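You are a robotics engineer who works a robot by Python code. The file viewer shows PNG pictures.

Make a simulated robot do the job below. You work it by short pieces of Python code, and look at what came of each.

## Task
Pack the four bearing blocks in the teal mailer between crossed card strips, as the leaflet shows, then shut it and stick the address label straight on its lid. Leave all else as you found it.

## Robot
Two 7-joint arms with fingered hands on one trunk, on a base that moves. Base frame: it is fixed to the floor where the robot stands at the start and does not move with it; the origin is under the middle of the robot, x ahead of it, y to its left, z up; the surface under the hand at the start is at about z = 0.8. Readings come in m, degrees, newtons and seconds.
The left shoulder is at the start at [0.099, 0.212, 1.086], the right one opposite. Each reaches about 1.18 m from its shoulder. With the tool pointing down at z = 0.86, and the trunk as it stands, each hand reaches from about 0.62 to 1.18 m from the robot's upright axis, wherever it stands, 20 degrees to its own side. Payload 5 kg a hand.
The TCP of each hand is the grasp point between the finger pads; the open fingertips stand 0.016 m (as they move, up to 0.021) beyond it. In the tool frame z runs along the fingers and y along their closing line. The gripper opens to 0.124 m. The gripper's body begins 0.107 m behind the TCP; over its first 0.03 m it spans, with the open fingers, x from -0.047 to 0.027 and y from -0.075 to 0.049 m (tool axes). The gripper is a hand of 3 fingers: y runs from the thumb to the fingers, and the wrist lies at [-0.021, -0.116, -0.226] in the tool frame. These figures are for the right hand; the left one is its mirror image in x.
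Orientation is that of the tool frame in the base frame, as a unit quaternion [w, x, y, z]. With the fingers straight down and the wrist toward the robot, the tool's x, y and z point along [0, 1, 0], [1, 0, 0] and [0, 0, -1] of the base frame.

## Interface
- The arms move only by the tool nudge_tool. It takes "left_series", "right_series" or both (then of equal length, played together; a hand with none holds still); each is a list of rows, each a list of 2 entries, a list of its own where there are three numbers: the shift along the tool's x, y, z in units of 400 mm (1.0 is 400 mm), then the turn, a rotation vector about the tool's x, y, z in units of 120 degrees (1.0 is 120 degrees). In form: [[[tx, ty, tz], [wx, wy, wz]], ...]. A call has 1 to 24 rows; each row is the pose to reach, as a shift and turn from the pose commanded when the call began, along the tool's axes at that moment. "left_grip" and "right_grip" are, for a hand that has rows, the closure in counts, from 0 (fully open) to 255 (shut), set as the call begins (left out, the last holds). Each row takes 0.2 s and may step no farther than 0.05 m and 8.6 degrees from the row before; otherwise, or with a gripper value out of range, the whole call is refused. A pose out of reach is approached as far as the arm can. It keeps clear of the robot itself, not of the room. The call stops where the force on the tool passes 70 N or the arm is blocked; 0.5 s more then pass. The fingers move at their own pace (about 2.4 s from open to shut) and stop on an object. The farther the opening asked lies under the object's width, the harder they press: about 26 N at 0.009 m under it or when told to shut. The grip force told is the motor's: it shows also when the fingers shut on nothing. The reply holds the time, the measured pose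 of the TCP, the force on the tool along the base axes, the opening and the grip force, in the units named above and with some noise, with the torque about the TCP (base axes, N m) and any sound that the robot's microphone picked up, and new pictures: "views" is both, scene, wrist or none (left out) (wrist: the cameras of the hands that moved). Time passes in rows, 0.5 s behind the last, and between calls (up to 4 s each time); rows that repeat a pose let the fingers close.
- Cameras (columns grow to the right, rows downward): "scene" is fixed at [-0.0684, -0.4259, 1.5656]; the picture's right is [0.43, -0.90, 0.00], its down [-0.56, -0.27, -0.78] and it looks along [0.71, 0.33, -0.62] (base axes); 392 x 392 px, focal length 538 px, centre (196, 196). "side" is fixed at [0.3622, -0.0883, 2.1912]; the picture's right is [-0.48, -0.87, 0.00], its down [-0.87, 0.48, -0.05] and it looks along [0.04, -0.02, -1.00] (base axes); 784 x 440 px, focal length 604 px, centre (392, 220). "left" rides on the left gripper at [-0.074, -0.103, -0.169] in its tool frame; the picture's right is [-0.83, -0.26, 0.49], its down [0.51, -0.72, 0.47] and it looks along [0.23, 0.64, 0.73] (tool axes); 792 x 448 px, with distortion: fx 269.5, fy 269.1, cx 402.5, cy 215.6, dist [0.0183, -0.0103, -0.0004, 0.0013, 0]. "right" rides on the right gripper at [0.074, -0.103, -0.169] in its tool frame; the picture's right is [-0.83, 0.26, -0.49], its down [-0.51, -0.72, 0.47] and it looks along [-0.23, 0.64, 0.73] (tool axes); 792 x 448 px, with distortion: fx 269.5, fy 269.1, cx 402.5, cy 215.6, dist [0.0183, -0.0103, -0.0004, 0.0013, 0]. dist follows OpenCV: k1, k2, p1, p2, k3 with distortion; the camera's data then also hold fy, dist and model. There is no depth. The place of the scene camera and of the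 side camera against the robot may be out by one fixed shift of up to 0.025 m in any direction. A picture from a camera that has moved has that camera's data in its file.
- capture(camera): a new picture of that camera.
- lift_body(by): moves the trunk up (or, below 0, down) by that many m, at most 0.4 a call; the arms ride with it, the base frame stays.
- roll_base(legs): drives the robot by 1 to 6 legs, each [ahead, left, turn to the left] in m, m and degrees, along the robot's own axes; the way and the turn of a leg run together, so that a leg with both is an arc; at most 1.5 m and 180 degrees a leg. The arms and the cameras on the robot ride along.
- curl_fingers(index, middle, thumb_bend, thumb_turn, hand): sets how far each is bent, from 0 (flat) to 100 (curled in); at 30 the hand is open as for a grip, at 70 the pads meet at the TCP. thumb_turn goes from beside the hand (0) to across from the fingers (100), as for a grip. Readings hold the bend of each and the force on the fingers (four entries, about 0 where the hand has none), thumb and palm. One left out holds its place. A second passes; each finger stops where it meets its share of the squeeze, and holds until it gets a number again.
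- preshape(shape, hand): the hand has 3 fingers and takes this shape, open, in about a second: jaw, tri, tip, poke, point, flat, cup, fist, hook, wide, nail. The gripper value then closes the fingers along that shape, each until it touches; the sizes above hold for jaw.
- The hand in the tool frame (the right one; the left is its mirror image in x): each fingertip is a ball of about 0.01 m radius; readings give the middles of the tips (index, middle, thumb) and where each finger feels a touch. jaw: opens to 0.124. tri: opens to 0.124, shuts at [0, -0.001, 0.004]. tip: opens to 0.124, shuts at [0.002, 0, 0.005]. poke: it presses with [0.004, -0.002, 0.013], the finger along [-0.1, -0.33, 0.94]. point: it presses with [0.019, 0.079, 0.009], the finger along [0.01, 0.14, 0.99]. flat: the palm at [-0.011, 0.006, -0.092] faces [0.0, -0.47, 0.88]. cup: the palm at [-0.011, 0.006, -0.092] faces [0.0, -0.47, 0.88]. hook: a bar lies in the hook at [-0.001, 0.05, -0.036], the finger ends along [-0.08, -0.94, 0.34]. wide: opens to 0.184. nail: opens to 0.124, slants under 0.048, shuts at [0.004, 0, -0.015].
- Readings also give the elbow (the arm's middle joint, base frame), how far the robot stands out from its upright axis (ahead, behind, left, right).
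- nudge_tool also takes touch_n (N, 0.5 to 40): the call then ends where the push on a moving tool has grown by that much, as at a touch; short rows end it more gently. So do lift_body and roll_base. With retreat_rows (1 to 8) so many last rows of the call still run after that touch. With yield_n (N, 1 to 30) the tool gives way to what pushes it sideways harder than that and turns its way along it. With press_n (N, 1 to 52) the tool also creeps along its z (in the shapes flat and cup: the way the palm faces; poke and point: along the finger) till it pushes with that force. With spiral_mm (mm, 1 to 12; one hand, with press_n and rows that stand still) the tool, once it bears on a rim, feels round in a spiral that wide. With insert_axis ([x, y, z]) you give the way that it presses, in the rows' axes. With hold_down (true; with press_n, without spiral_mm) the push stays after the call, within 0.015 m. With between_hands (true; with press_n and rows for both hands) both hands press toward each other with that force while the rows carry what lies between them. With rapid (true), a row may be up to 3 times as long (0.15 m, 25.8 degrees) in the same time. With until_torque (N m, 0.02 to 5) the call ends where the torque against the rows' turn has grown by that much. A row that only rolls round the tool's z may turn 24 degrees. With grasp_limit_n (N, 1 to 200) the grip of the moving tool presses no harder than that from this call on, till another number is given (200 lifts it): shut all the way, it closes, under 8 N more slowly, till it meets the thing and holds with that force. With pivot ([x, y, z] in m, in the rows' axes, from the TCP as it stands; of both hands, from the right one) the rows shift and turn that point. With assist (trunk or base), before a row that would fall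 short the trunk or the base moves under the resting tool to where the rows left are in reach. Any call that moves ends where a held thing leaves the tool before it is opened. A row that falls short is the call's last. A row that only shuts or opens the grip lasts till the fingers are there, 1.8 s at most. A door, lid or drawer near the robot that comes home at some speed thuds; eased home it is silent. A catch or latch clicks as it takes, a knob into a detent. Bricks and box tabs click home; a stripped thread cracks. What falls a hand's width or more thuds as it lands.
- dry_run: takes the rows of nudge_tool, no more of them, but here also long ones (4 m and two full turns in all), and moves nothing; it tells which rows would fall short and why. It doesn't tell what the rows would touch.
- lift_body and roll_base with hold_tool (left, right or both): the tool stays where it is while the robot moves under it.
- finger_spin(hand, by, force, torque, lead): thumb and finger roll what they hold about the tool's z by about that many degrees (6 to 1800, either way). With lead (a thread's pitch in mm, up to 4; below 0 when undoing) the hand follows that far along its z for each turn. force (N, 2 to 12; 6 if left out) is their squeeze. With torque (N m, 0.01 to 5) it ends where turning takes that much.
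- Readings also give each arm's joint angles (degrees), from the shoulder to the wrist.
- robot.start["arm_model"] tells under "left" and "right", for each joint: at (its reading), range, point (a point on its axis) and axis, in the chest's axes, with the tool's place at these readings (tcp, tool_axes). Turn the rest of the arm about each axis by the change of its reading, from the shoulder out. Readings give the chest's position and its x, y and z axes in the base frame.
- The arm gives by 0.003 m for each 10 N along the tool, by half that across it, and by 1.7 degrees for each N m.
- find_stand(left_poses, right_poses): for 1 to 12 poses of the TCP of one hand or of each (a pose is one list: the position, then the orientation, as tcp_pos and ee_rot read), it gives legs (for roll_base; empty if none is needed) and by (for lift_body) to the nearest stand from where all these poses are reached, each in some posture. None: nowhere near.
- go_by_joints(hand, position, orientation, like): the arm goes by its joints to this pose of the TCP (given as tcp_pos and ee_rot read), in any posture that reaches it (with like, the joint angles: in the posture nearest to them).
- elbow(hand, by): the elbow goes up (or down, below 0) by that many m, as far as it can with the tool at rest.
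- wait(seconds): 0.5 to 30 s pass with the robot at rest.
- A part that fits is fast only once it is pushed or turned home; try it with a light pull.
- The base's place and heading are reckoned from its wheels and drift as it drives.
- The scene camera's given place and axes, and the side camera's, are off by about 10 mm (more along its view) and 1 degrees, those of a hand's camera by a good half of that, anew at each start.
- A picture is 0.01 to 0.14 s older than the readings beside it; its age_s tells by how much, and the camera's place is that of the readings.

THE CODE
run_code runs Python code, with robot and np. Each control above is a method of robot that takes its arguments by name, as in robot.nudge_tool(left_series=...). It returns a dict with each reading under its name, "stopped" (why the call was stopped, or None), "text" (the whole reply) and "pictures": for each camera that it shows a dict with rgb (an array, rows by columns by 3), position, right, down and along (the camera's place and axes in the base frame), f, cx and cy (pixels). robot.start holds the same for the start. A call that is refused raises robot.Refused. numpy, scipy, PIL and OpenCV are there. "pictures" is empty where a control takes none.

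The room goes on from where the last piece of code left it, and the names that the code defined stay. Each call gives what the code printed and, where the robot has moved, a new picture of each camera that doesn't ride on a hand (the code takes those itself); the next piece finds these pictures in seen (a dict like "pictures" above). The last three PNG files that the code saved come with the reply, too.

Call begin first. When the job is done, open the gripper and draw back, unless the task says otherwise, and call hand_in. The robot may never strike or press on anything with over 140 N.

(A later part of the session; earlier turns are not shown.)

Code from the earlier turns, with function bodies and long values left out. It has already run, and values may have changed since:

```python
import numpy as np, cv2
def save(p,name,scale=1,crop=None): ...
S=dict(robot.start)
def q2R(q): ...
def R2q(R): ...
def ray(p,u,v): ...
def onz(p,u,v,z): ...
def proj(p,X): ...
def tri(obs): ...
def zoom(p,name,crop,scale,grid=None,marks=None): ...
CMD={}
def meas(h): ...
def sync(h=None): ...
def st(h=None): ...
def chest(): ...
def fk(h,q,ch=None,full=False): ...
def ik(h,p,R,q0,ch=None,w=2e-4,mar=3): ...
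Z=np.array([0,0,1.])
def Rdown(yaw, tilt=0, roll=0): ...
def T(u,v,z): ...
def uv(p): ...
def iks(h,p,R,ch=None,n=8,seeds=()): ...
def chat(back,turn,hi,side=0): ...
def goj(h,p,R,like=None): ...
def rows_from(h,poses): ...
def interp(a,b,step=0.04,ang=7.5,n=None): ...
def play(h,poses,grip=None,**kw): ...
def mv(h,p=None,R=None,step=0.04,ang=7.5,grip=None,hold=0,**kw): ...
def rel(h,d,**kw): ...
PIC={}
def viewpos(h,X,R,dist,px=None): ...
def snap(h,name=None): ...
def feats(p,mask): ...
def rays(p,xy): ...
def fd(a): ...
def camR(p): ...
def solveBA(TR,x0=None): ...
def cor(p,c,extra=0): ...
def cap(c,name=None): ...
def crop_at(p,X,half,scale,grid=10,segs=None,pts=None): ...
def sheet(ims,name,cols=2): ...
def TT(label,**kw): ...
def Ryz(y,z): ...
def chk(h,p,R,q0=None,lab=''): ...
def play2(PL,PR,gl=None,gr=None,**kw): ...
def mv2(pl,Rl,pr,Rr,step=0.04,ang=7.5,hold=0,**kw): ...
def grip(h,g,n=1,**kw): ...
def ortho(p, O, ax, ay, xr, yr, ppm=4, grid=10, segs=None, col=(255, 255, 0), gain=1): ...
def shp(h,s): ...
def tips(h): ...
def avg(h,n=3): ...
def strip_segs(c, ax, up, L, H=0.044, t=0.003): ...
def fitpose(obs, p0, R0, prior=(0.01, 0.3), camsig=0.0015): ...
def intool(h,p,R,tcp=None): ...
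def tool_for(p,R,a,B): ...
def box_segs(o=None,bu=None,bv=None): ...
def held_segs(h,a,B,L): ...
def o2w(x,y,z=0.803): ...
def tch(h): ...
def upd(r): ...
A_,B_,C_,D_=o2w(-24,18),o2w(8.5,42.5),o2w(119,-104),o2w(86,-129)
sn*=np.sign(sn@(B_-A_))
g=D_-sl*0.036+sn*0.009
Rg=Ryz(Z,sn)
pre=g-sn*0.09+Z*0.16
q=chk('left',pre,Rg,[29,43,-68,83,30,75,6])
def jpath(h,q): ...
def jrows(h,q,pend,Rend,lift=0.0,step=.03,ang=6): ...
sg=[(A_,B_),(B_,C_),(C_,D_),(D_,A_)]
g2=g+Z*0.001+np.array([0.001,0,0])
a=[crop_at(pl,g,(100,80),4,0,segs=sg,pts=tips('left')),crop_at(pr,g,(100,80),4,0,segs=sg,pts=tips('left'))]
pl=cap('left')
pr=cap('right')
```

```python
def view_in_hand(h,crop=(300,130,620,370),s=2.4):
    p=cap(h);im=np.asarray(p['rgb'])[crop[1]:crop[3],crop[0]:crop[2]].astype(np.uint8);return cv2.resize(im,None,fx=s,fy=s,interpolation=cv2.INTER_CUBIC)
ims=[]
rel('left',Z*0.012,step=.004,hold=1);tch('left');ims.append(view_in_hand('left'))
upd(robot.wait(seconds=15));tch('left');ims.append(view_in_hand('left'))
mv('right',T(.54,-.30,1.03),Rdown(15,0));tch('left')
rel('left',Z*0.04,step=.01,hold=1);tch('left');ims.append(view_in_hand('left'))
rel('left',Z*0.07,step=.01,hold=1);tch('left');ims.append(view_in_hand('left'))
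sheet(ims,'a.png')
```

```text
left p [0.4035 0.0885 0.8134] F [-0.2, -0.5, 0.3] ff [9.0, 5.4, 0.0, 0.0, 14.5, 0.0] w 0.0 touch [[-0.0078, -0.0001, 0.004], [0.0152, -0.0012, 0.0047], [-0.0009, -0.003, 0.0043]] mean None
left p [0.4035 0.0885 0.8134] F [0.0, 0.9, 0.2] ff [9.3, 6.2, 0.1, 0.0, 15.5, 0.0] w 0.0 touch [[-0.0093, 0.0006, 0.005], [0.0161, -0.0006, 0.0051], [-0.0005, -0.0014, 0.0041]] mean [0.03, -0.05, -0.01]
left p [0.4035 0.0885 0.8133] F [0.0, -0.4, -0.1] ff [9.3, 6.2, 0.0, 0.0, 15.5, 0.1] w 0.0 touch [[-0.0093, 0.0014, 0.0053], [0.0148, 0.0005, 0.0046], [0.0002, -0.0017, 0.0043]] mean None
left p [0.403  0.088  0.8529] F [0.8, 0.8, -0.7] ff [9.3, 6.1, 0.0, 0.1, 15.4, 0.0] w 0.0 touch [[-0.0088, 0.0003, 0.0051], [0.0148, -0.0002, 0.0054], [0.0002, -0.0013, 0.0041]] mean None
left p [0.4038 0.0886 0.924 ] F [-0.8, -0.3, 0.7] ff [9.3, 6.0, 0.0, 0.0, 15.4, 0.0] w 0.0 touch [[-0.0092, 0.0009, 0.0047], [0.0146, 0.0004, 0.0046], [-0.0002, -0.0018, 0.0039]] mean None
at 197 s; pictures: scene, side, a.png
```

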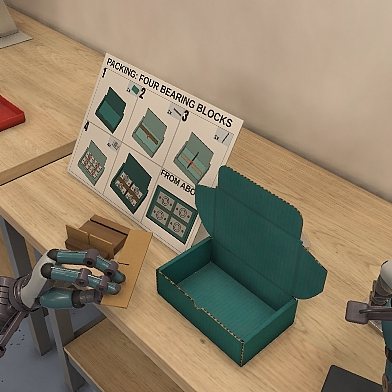

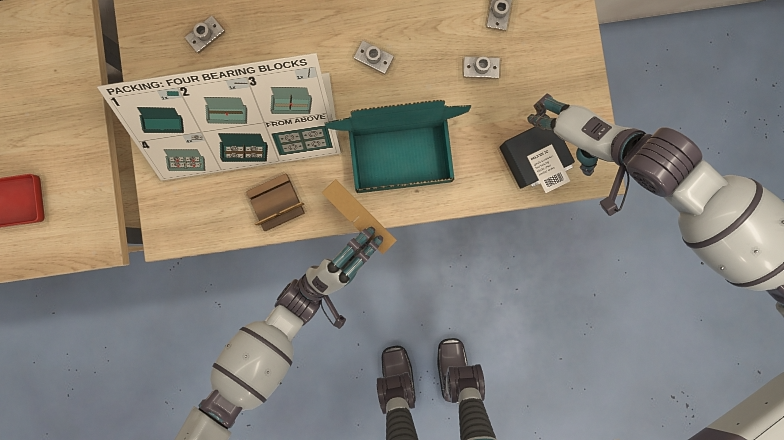

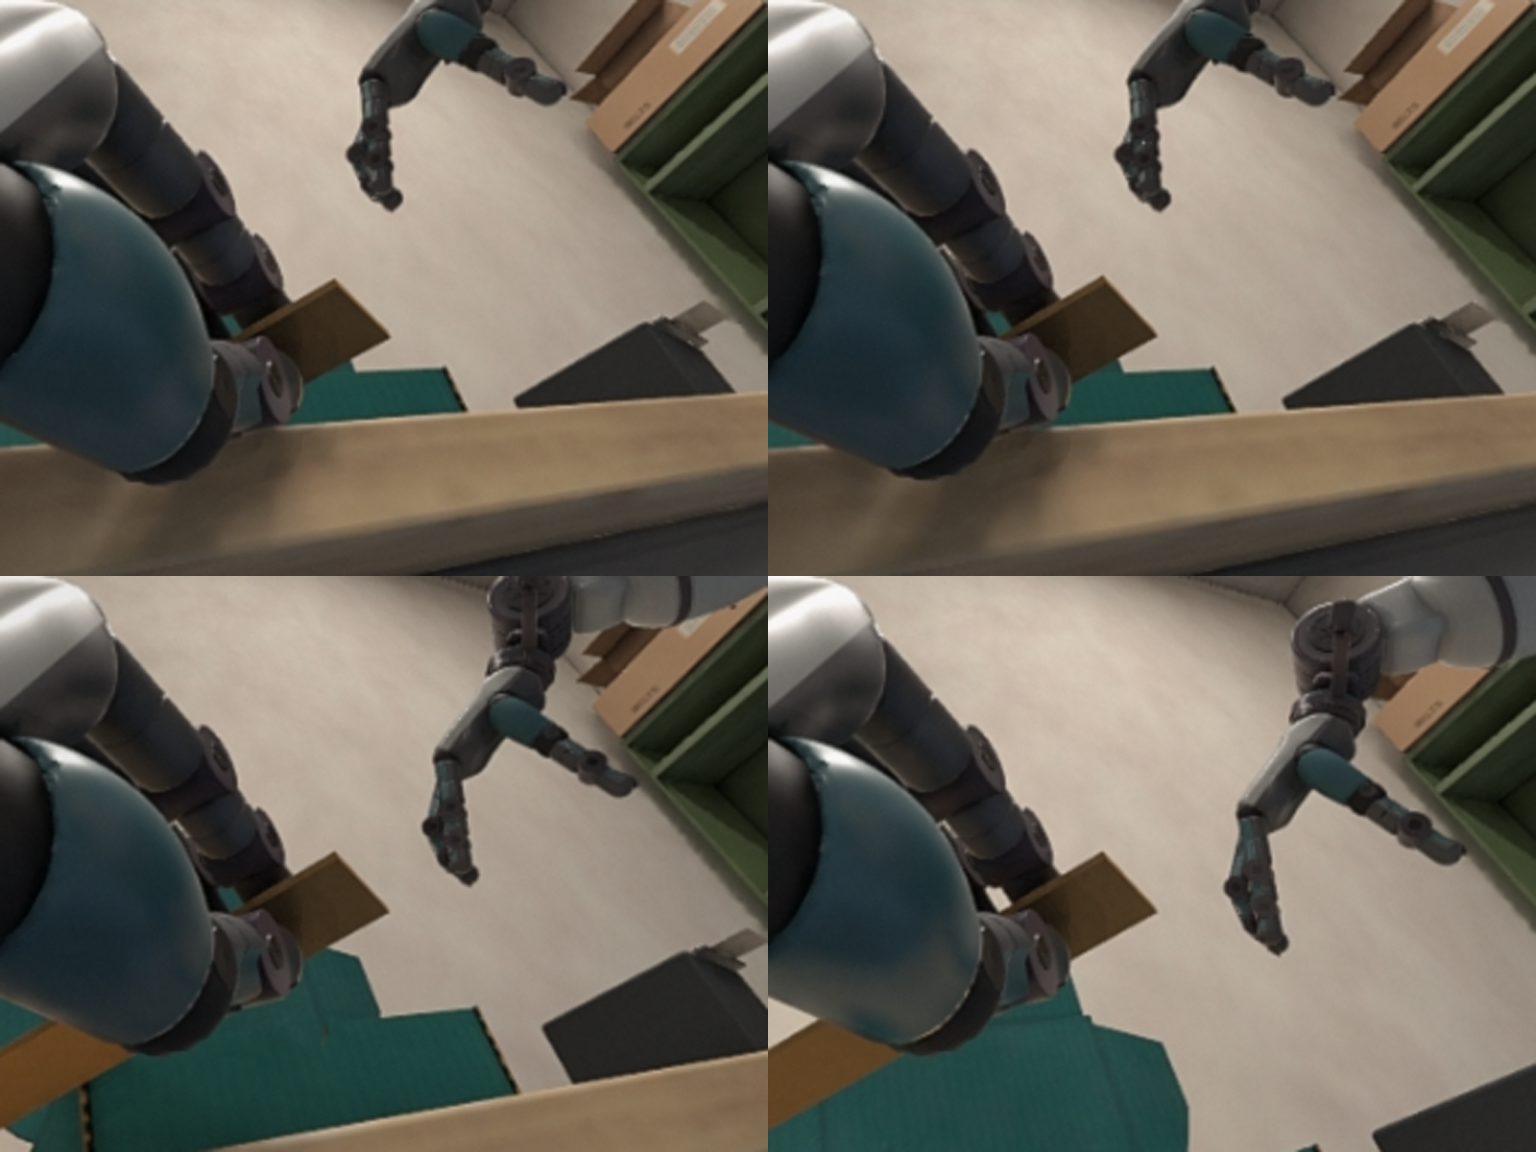

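```python
def simpath(h,poses,every=2):
    q=np.array(S[h+'_joint angles'])
    for i,(p,R) in enumerate(poses):
        q,e=ik(h,p,R,q,w=1e-3)
        if i%every==0 or i==len(poses)-1:
            pts=fk(h,q,full=True)[2];print(i,'e %.4f'%e,q.round(0),'tcp',uv(p).round(2),'wr',uv(pts[5]).round(2),'el',uv(pts[3]).round(2))
    return q
W1=(T(.47,.04,.96),Rg);W2=(T(.53,-.03,.95),Rdown(-21))
simpath('left',interp(CMD['left'],W1,.03)+interp(W1,W2,.03,6))
```

```text
0 e 0.0000 [ 17.  44. -44. 102.  22.  55.  13.] tcp [0.43 0.07 0.94] wr [0.31 0.27 0.82] el [-0.01  0.53  0.98]
2 e 0.0000 [ 22.  40. -45. 101.  22.  50.  14.] tcp [0.47 0.04 0.96] wr [0.35 0.23 0.84] el [0.02 0.5  0.97]
4 e 0.0001 [ 18.  40. -41. 109.  27.  34.  10.] tcp [0.48 0.03 0.96] wr [0.33 0.22 0.88] el [-0.01  0.5   0.96]
6 e 0.0002 [ 12.  36. -33. 116.  31.  15.   5.] tcp [0.48 0.02 0.96] wr [0.31 0.2  0.92] el [-0.04  0.48  0.94]
8 e 0.0002 [  8.  26. -24. 122.  28.  -7.   3.] tcp [0.49 0.02 0.96] wr [0.3  0.18 0.97] el [-0.07  0.41  0.91]
10 e 0.0002 [  7.  16. -19. 126.  20. -28.   5.] tcp [0.5  0.01 0.96] wr [0.3  0.15 1.02] el [-0.08  0.33  0.88]
12 e 0.0001 [  9.   8. -18. 129.  10. -47.   8.] tcp [ 0.51 -0.    0.95] wr [0.31 0.12 1.06] el [-0.06  0.26  0.86]
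14 e 0.0001 [ 14.   1. -19. 129.   1. -64.  10.] tcp [ 0.51 -0.01  0.95] wr [0.33 0.09 1.1 ] el [-0.03  0.21  0.86]
16 e 0.0001 [ 20.  -4. -21. 126.  -8. -79.  12.] tcp [ 0.52 -0.02  0.95] wr [0.36 0.05 1.14] el [0.02 0.16 0.87]
18 e 0.0001 [ 26.  -9. -22. 121. -15. -93.  13.] tcp [ 0.53 -0.03  0.95] wr [0.39 0.01 1.16] el [0.07 0.13 0.88]
19 e 0.0001 [ 29. -11. -22. 118. -18. -98.  14.] tcp [ 0.53 -0.03  0.95] wr [ 0.41 -0.01  1.18] el [0.09 0.11 0.89]
at 197 s; pictures: none, as the robot has not moved
```

```python
def held(h): return sum(S[h+'_finger forces'][:2])>2 and S[h+'_finger forces'][4]>2
def carry(h,p,R=None,step=.012,ang=3,chunk=8,**kw):
    ps=interp(CMD[h],(np.array(p,float),CMD[h][1] if R is None else R),step,ang)
    for i in range(0,len(ps),chunk):
        r=play(h,ps[i:i+chunk],**kw)
        if r['stopped'] or not held(h) or np.linalg.norm(CMD[h][0]-ps[i:i+chunk][-1][0])>1e-6: print('carry ended at',i,held(h));tch(h);return False
    return True
ok=carry('left',*W1);tch('left');st('left')
if ok:
    r=upd(robot.elbow(hand='left',by=0.12));print(r['stopped']);st('left');print((meas('left')[0]-CMD['left'][0])*1000)
    ok=carry('left',*W2);tch('left');st('left')
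```

```text
left p [0.4683 0.0394 0.9594] F [-0.2, -0.8, 0.9] ff [9.1, 6.2, 0.0, 0.0, 15.3, 0.0] w 0.0 touch [[-0.0087, 0.0007, 0.0055], [0.015, 0.0001, 0.0046], [0.0002, -0.0017, 0.0041]] mean None
left p [ 0.4513 -0.131   0.9594] y [0.005 0.002 1.   ] z [ 0.274 -0.962  0.001] F [-0.2, -0.8, 0.9] T [-0.02, 0.04, -0.05] w 0.0 gf 15.7 
    q [22.1, 40.6, -45.5, 101.6, 22.5, 50.5, 13.9] elb [0.2017, 0.46, 0.9715]
None
left p [ 0.451  -0.1306  0.9597] y [0.007 0.004 1.   ] z [ 0.279 -0.96   0.002] F [-0.8, 0.1, 0.9] T [0.03, 0.01, -0.01] w 0.0 gf 15.1 
    q [56.8, 49.9, -94.1, 101.7, 56.7, 68.6, -11.1] elb [0.359, 0.4557, 1.0866]
[-2.1175  0.4897 -0.3   ]
!! left stopped: None err 0.0075 6.7
   > left hand out of reach, approached as far as the arm can: row 7 (row 7: joint 5 at its end (1 is at the shoulder); short by 0.003 m and 4.0 degrees)
carry ended at 16 True
left p [ 0.5069 -0.0043  0.952 ] F [0.0, 0.1, 0.4] ff [9.9, 5.5, 0.0, 0.0, 15.4, 0.0] w 0.0 touch [[-0.0074, 0.0014, 0.004], [0.0154, 0.0007, 0.0035], [0.0, -0.0014, 0.0044]] mean None
left p [ 0.5069 -0.0043  0.952 ] F [0.0, 0.1, 0.4] ff [9.9, 5.5, 0.0, 0.0, 15.4, 0.0] w 0.0 touch [[-0.0074, 0.0014, 0.004], [0.0154, 0.0007, 0.0035], [0.0, -0.0014, 0.0044]] mean None
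left p [ 0.4717 -0.1857  0.952 ] y [ 0.72  -0.459  0.52 ] z [ 0.315 -0.452 -0.834] F [0.0, 0.1, 0.4] T [0.05, 0.0, -0.03] w 0.0 gf 15.0 
    q [84.4, 45.1, -107.6, 129.1, 163.9, 64.8, -72.2] elb [0.4562, 0.3913, 1.2064]
at 207 s; pictures: scene, side
```

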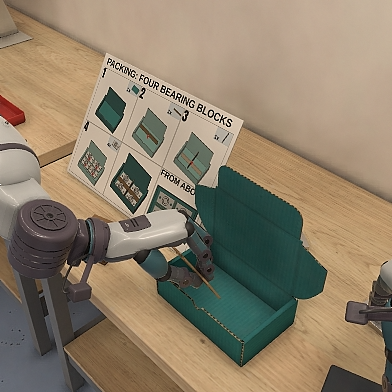

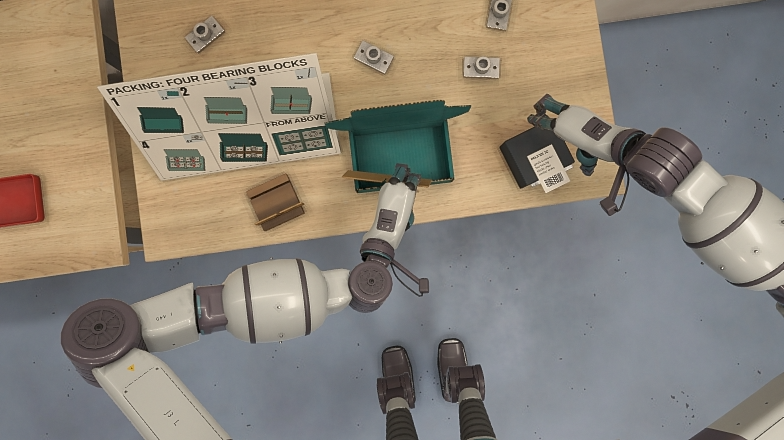

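```python
ok=carry('left',*W1);st('left')
r=upd(robot.elbow(hand='left',by=-0.13));st('left')
if ok:
    mid=interp(W1,W2,n=3)[1]
    ok=carry('left',*mid);tch('left');st('left')
```

```text
left p [ 0.4553 -0.1319  0.9606] y [ 0.001 -0.007  1.   ] z [ 0.272 -0.962 -0.007] F [0.1, 0.4, -0.6] T [-0.02, 0.01, -0.03] w 0.0 gf 15.1 
    q [69.8, 48.1, -111.3, 101.6, 64.7, 76.0, -15.5] elb [0.4045, 0.4288, 1.128]
left p [ 0.4551 -0.1317  0.9608] y [-0.003  0.001  1.   ] z [ 0.272 -0.962  0.002] F [0.0, -0.2, 0.1] T [0.0, 0.02, 0.0] w 0.0 gf 14.7 
    q [32.3, 46.0, -60.4, 101.3, 35.9, 55.3, 3.5] elb [0.2601, 0.4732, 1.011]
left p [ 0.5104 -0.0075  0.9533] F [0.1, -0.5, -0.9] ff [9.5, 5.3, 0.0, 0.1, 14.9, 0.0] w 0.0 touch [[-0.0073, 0.0019, 0.0035], [0.0152, 0.0012, 0.0039], [-0.0001, -0.0016, 0.0046]] mean None
left p [ 0.4738 -0.1899  0.9533] y [ 0.741 -0.469  0.48 ] z [ 0.295 -0.414 -0.861] F [0.1, -0.5, -0.9] T [-0.03, -0.01, 0.01] w 0.0 gf 14.9 
    q [17.0, 14.6, -26.7, 129.0, 0.6, -58.2, 25.2] elb [0.111, 0.2951, 0.8764]
at 222 s; pictures: scene, side
```

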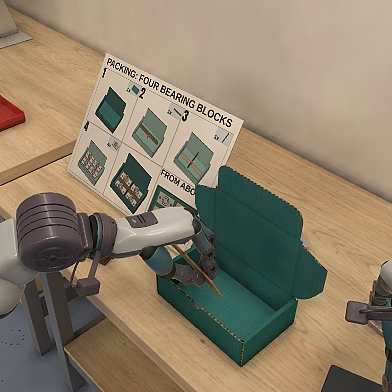

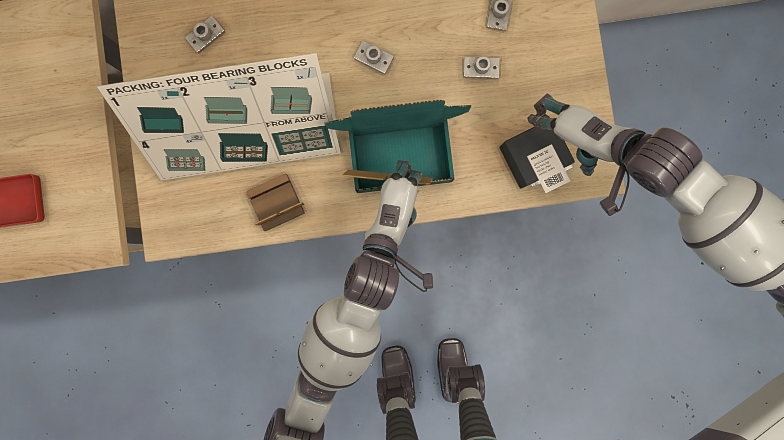

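```python
r=upd(robot.elbow(hand='left',by=0.22));st('left')
ok=carry('left',T(.55,-.048,.93),Rdown(-21));play('left',[CMD['left']]*2);tch('left')
mv('right',T(.47,-.27,1.0),Rdown(5,0),hold=2);st()
pl=cap('left','a');pr=cap('right','b');ps=cap('side','c');pc=cap('scene','d')
p,R=meas('left');c=p+R[:,0]*0.055+R[:,2]*0.012
sheet([crop_at(pl,c-R[:,0]*.02,(190,110),4,10)],'a.png',1);sheet([crop_at(pr,c,(90,90),6,10),],'b.png',1);sheet([crop_at(pc,c,(70,60),8,10),],'c.png',1)
```

```text
left p [ 0.4734 -0.1896  0.9537] y [ 0.74  -0.471  0.481] z [ 0.294 -0.417 -0.86 ] F [-0.6, 0.5, -0.9] T [-0.01, 0.02, -0.03] w 0.0 gf 14.3 
    q [60.4, 45.0, -78.9, 129.0, -9.5, -62.5, 84.7] elb [0.3876, 0.4155, 1.0907]
left p [ 0.5491 -0.0486  0.9301] F [0.4, -0.4, -0.4] ff [9.2, 4.9, 0.1, 0.0, 14.1, 0.0] w 0.0 touch [[-0.0073, 0.0026, 0.0038], [0.0151, 0.0002, 0.0034], [-0.0002, -0.0018, 0.0048]] mean [-0.1, 0.05, 0.02]
left p [ 0.4954 -0.242   0.93  ] y [ 0.934 -0.357 -0.002] z [-0.001  0.002 -1.   ] F [0.3, -0.7, 0.2] T [0.01, 0.0, -0.01] w 0.0 gf 15.2 
    q [71.4, 26.9, -75.9, 113.0, 25.3, -91.1, 76.3] elb [0.4458, 0.2588, 1.1035]
right p [ 0.3436 -0.421   0.9981] y [0.996 0.089 0.01 ] z [ 0.01  -0.004 -1.   ] F [-0.2, -0.2, 0.2] T [0.0, 0.01, 0.0] w 0.1238 gf 0.1 
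    q [51.7, 73.9, -48.1, 130.3, 55.2, -57.4, 30.7] elb [-0.1707, -0.6448, 1.2281]
at 230 s; pictures: scene, side, a.png, b.png, c.png
```

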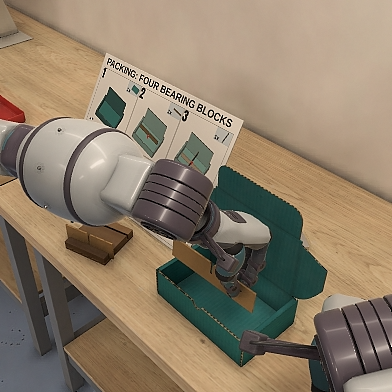

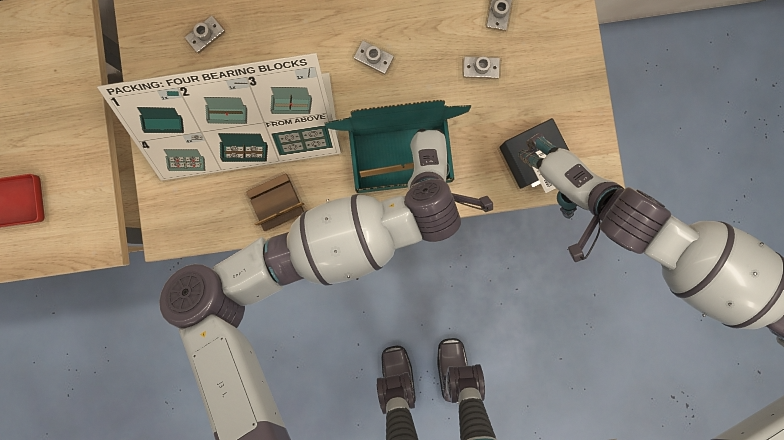

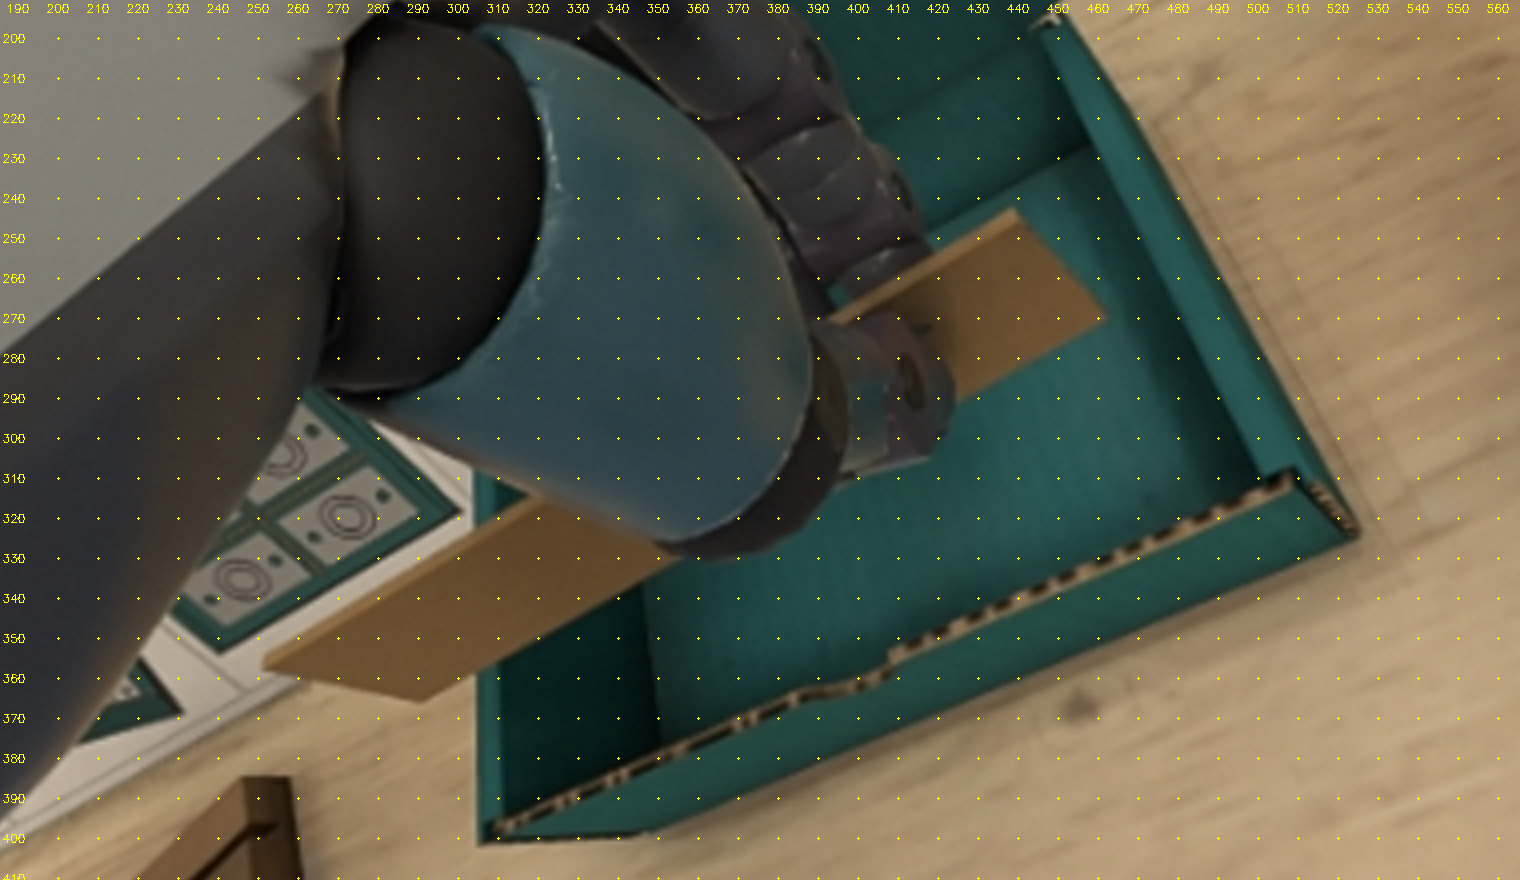

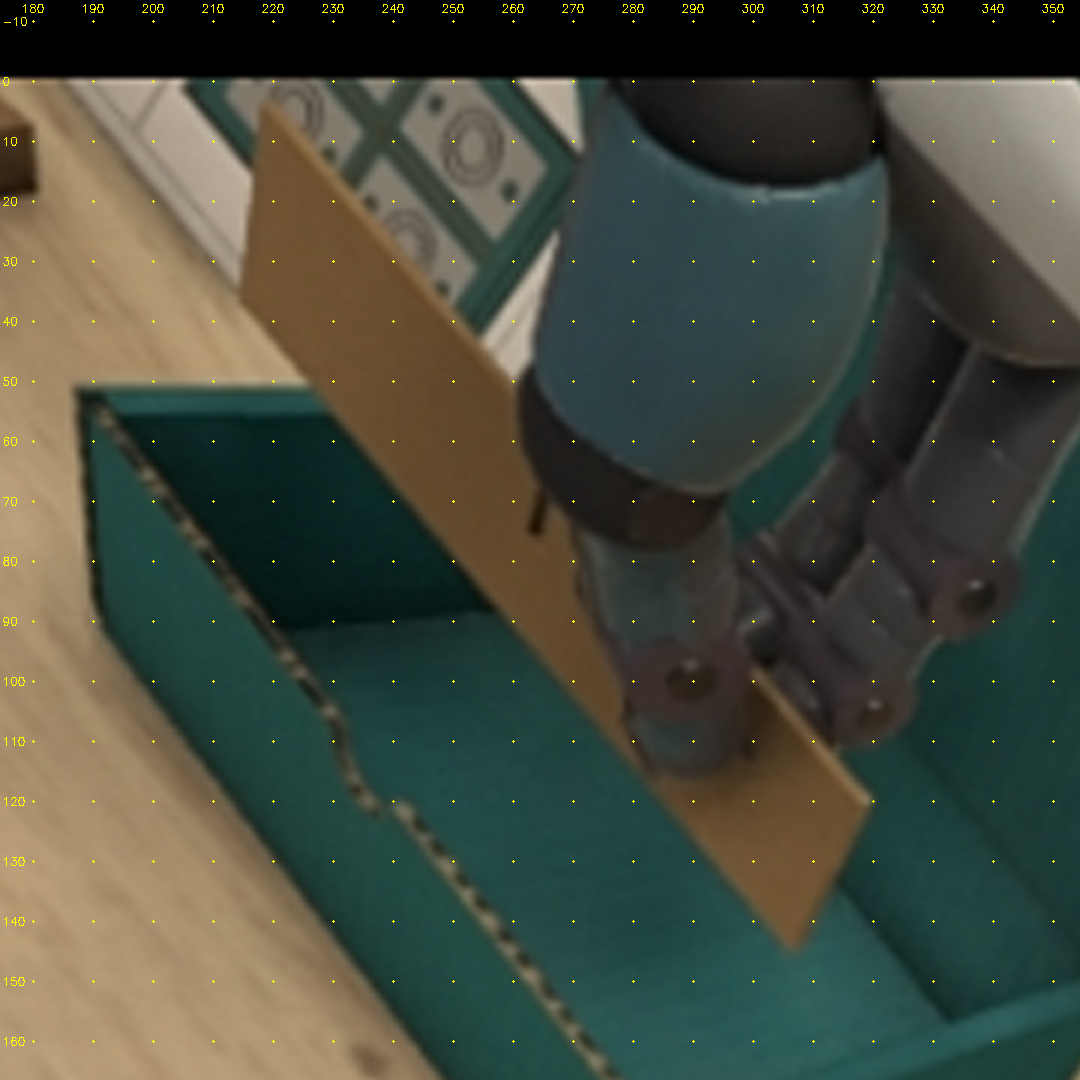

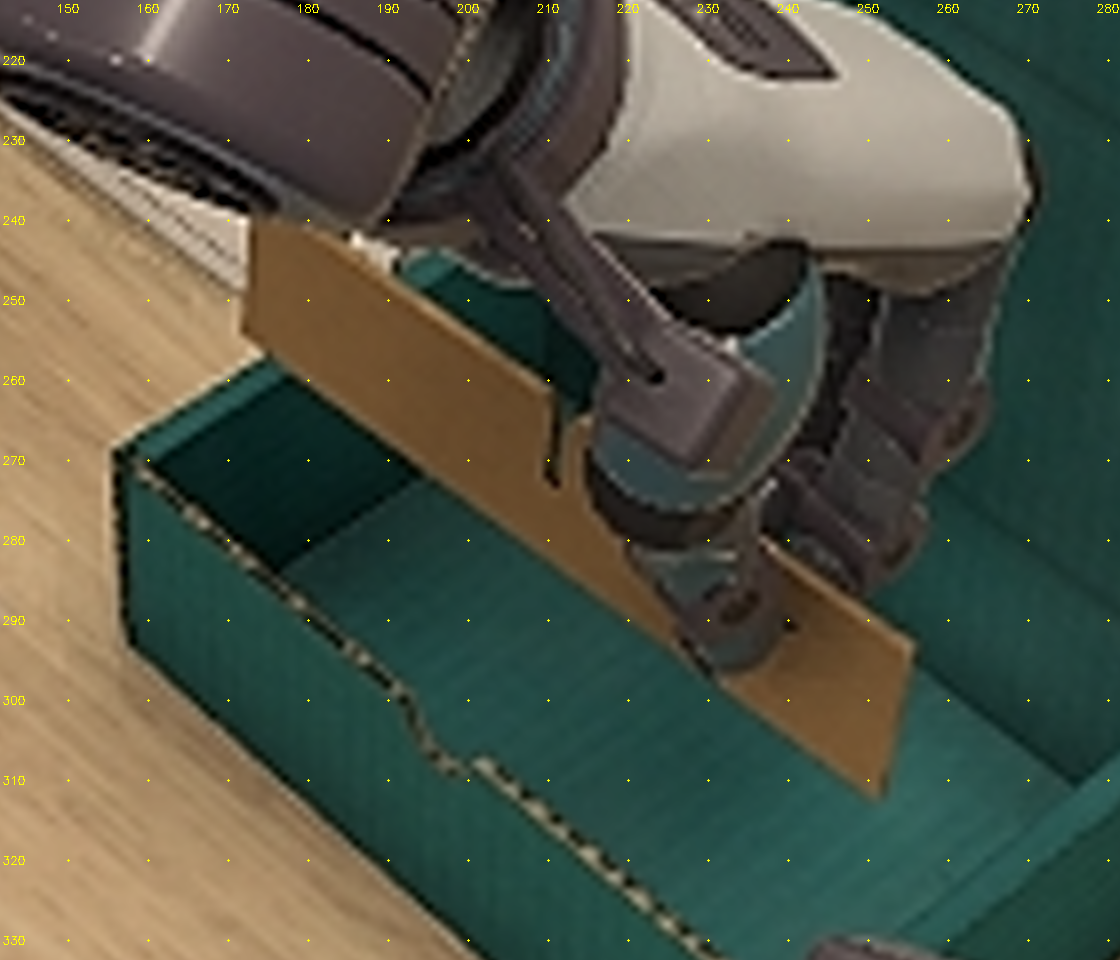

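```python
p,R=meas('left');H=41
ps_,Rs=fitpose([(PIC['a'],[((-91.5,-1.5,0),(440.3,245.3)),((-91.5,1.5,0),(439,242)),((-91.5,-1.5,H),(462.5,270)),((91.5,-1.5,0),(251,358)),((91.5,-1.5,H),(290.5,366.3))]),
 (PIC['b'],[((91.5,-1.5,0),(218,4)),((91.5,-1.5,H),(214.3,36.3)),((-91.5,1.5,0),(320.3,119.8)),((-91.5,-1.5,H),(306,145.5)),((0,-1.5,20.5),(263.5,76))]),
 (PIC['d'],[((91.5,-1.5,H),(171.5,253.7)),((-91.5,1.5,0),(256.3,293.3)),((-91.5,-1.5,H),(251.3,312.7)),((0,-1.5,20.5),(210.5,273.8))])],p+R[:,0]*.055-R[:,2]*.008,R)
gA,gB=intool('left',ps_,Rs)
a=np.radians(-21.6);BU=np.array([np.cos(a),np.sin(a),0]);BV=np.array([-np.sin(a),np.cos(a),0]);BO=T(.582,.0068,0)
sheet([ortho(PIC[n],BO+Z*.866,-BV,BU,(-120,120),(-80,80),3.2,gain=1.5) for n in ['a','b','c','d']],'b.png')
```

```text
res px [ 0.   0.  -0.1  0.1  0.1 -0.1  0.1 -0.1  0.1  0.2  0.2 -0.6 -0.1  0.1 -0.3  0.5  0.3 -0.4 -0.1  0.3  0.  -0.2 -0.5  0.2  0.8 -0.  -0.  -0.2 -0.   0.1 -0.8
 -0.3 -0.  -0.1] cam shifts [ 0.1015 -0.7129 -1.4768 -0.7862 -0.1461 -0.2822] sig [0.49 0.2  0.73] [0.46 0.25 0.2 ]
in tool [ 54.9001  -0.0092 -11.5024] [ 5.8471  0.2726 -2.1355]
at 230 s; pictures: b.png
```

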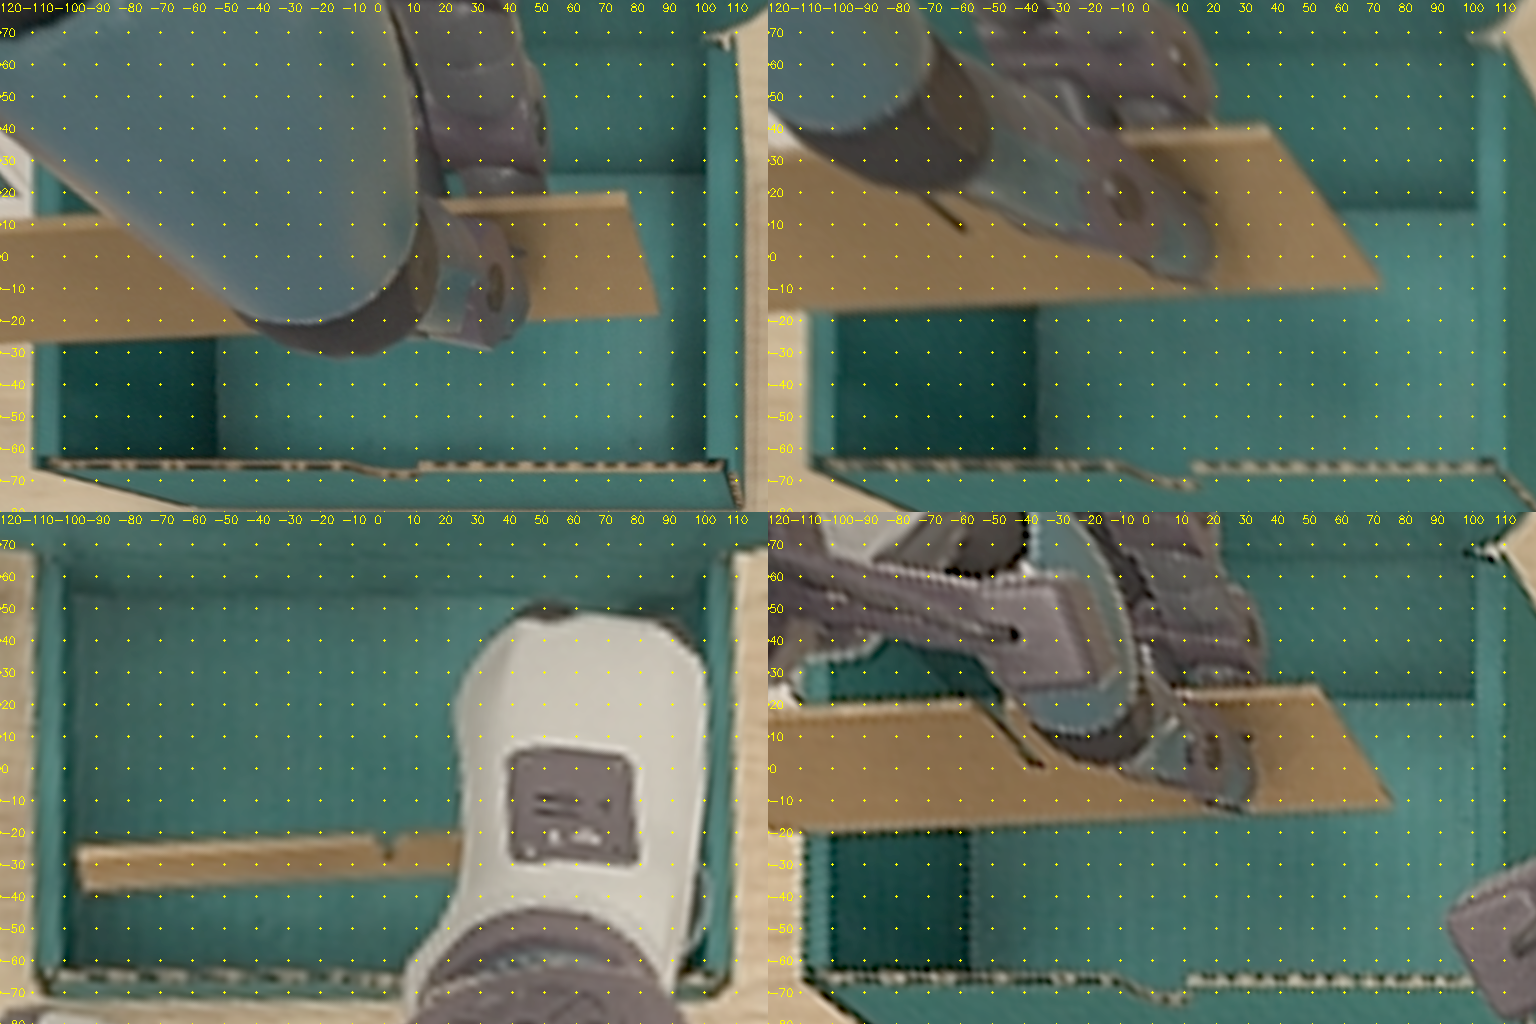

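```python
RB=Rdown(-21.6)
pt,Rt=tool_for(BO+BU*0.001+Z*(0.803+0.041),RB,gA,gB);print(uv(pt))
ok=carry('left',pt+Z*0.075,Rt,step=.008)
ok=ok and carry('left',pt+Z*0.012,Rt,step=.006,touch_n=2.5);play('left',[CMD['left']]*2);tch('left');print((meas('left')[0]-CMD['left'][0])*1000)
mv('right',T(.52,-.24,1.0),Rdown(20,0),hold=2)
pl=cap('left','a');pr=cap('right','b');ps=cap('side','c')
def held_segs(h,a,B,L):
    p,R=meas(h);Rs=R@B;return strip_segs(p+R@a,Rs[:,0],-Rs[:,2],L,.041)
sg=box_segs()+held_segs('left',gA,gB,.183)
sheet([crop_at(pl,BO+Z*.85-BV*.02,(190,130),4,0,segs=sg)],'a.png',1);sheet([crop_at(pr,BO+Z*.85,(130,130),4,0,segs=sg)],'b.png',1)
```

```text
[ 0.5815 -0.0481  0.8327]
left p [ 0.5819 -0.0488  0.8454] F [0.5, 0.6, 0.2] ff [9.1, 4.9, 0.0, 0.0, 14.1, 0.1] w 0.0 touch [[-0.0078, 0.0024, 0.004], [0.0149, 0.001, 0.0043], [0.0005, -0.0022, 0.0039]] mean [-0.15, -0.12, -0.19]
[ 0.1279 -0.7522  0.6851]
at 237 s; pictures: scene, side, a.png, b.png
```

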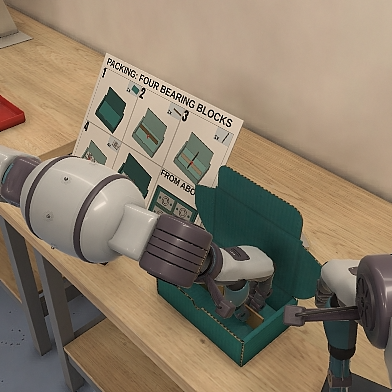

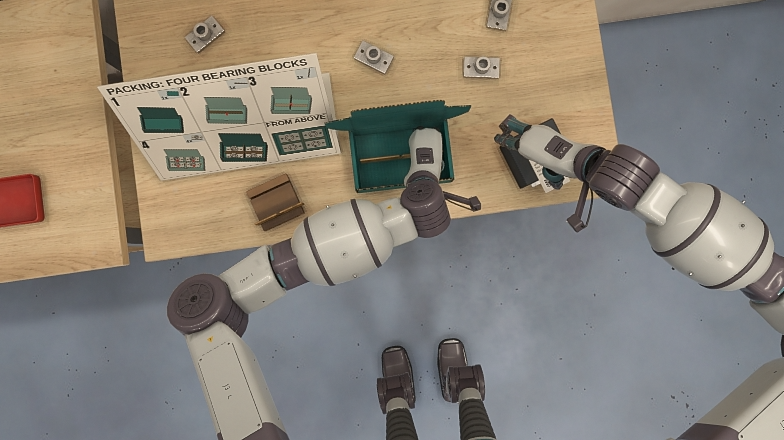

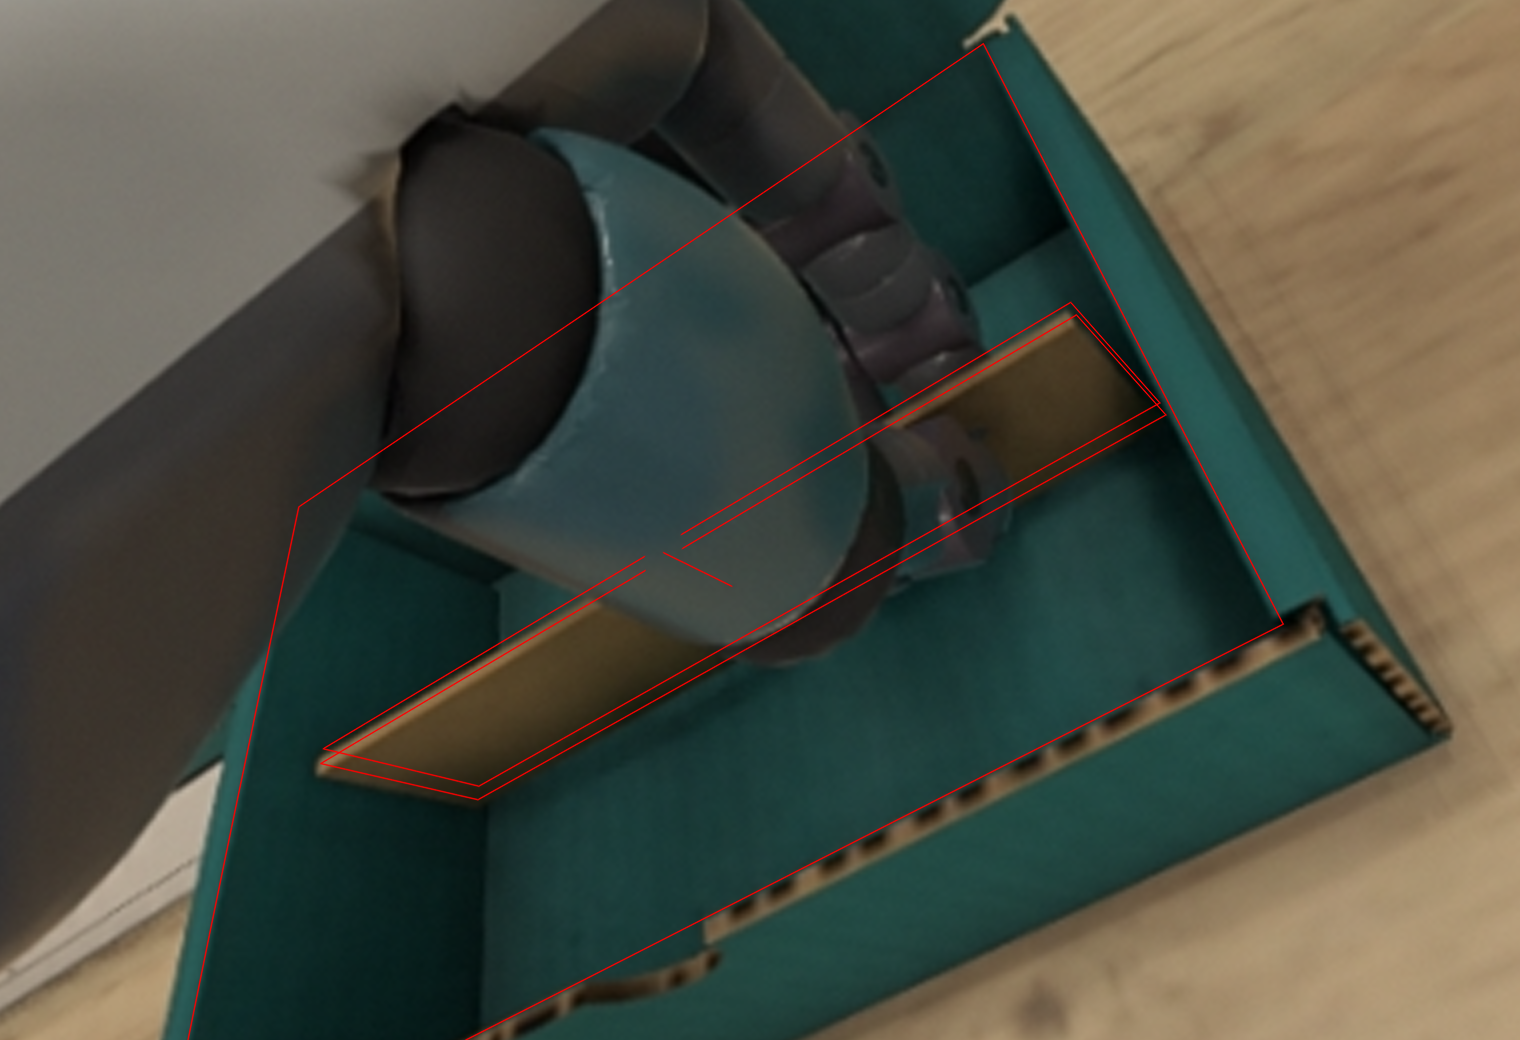

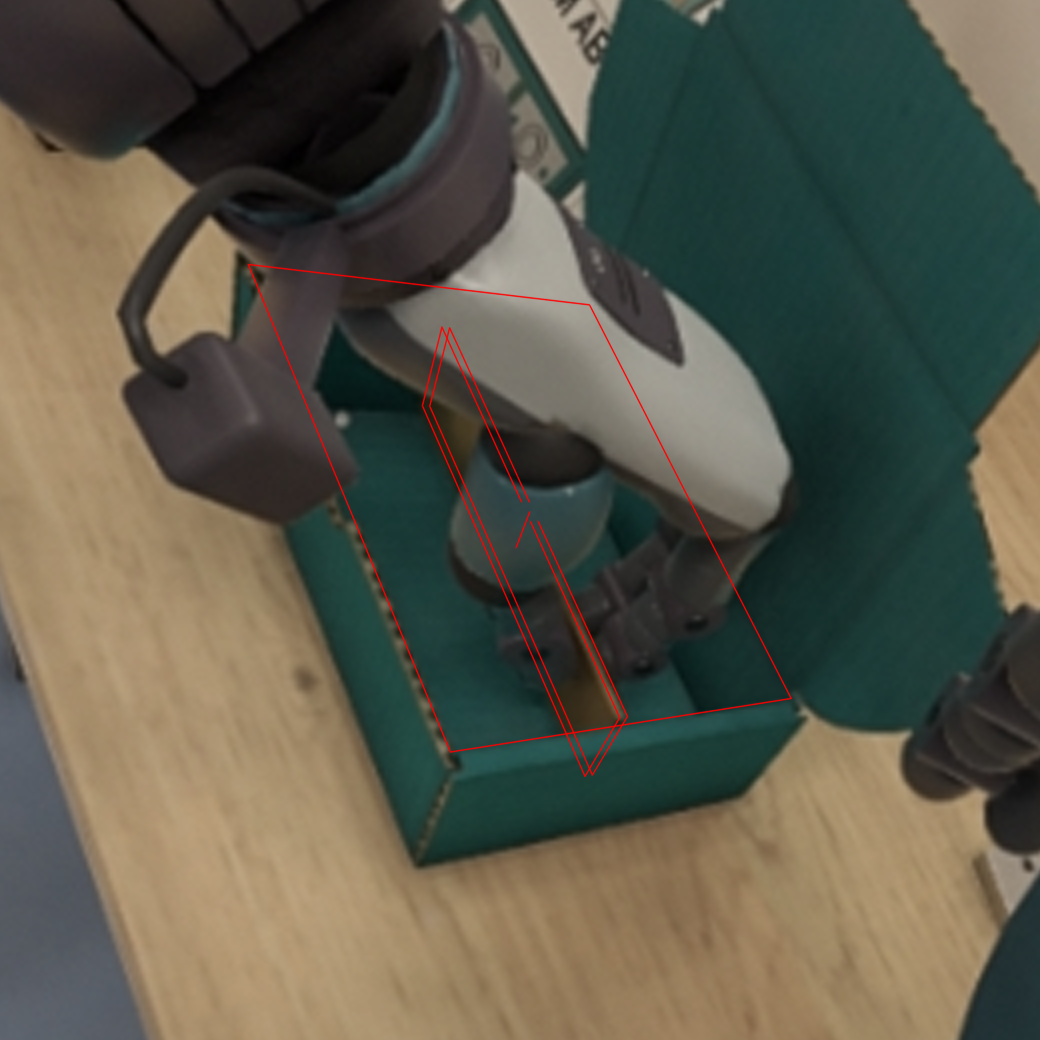

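```python
r=mv('left',pt-Z*0.004,Rt,step=.001,touch_n=1.5);tch('left');play('left',[CMD['left']]*3);tch('left')
pl=cap('left','a');ps=cap('side','c')
sg=box_segs()+held_segs('left',gA,gB,.183)
sheet([crop_at(pl,BO+Z*.83-BV*.0,(130,90),6,10)],'a.png',1)
sheet([ortho(ps,BO+Z*.844,-BV,BU,(-120,120),(-40,40),6,gain=1.3)],'b.png',1)
```

```text
!! left stopped: stopped in row 12 (left hand): the force on the tool changed by as much as was asked; the commanded pose now lies on the row's line, as far along as the tool got err 0.0064 0.5
left p [ 0.5808 -0.0483  0.8351] F [0.4, -0.2, 0.6] ff [9.4, 5.1, 0.0, 0.0, 14.3, 0.0] w 0.0 touch [[-0.0078, 0.0019, 0.0036], [0.0152, 0.0008, 0.0037], [0.0009, -0.0014, 0.0038]] mean None
left p [ 0.5809 -0.0482  0.8351] F [-0.3, 0.7, -0.5] ff [9.2, 5.2, 0.0, 0.0, 14.5, 0.0] w 0.0 touch [[-0.0076, 0.0021, 0.004], [0.015, 0.0016, 0.0041], [-0.0004, -0.0014, 0.0031]] mean [-0.21, -0.23, 0.14]
at 240 s; pictures: scene, side, a.png, b.png
```

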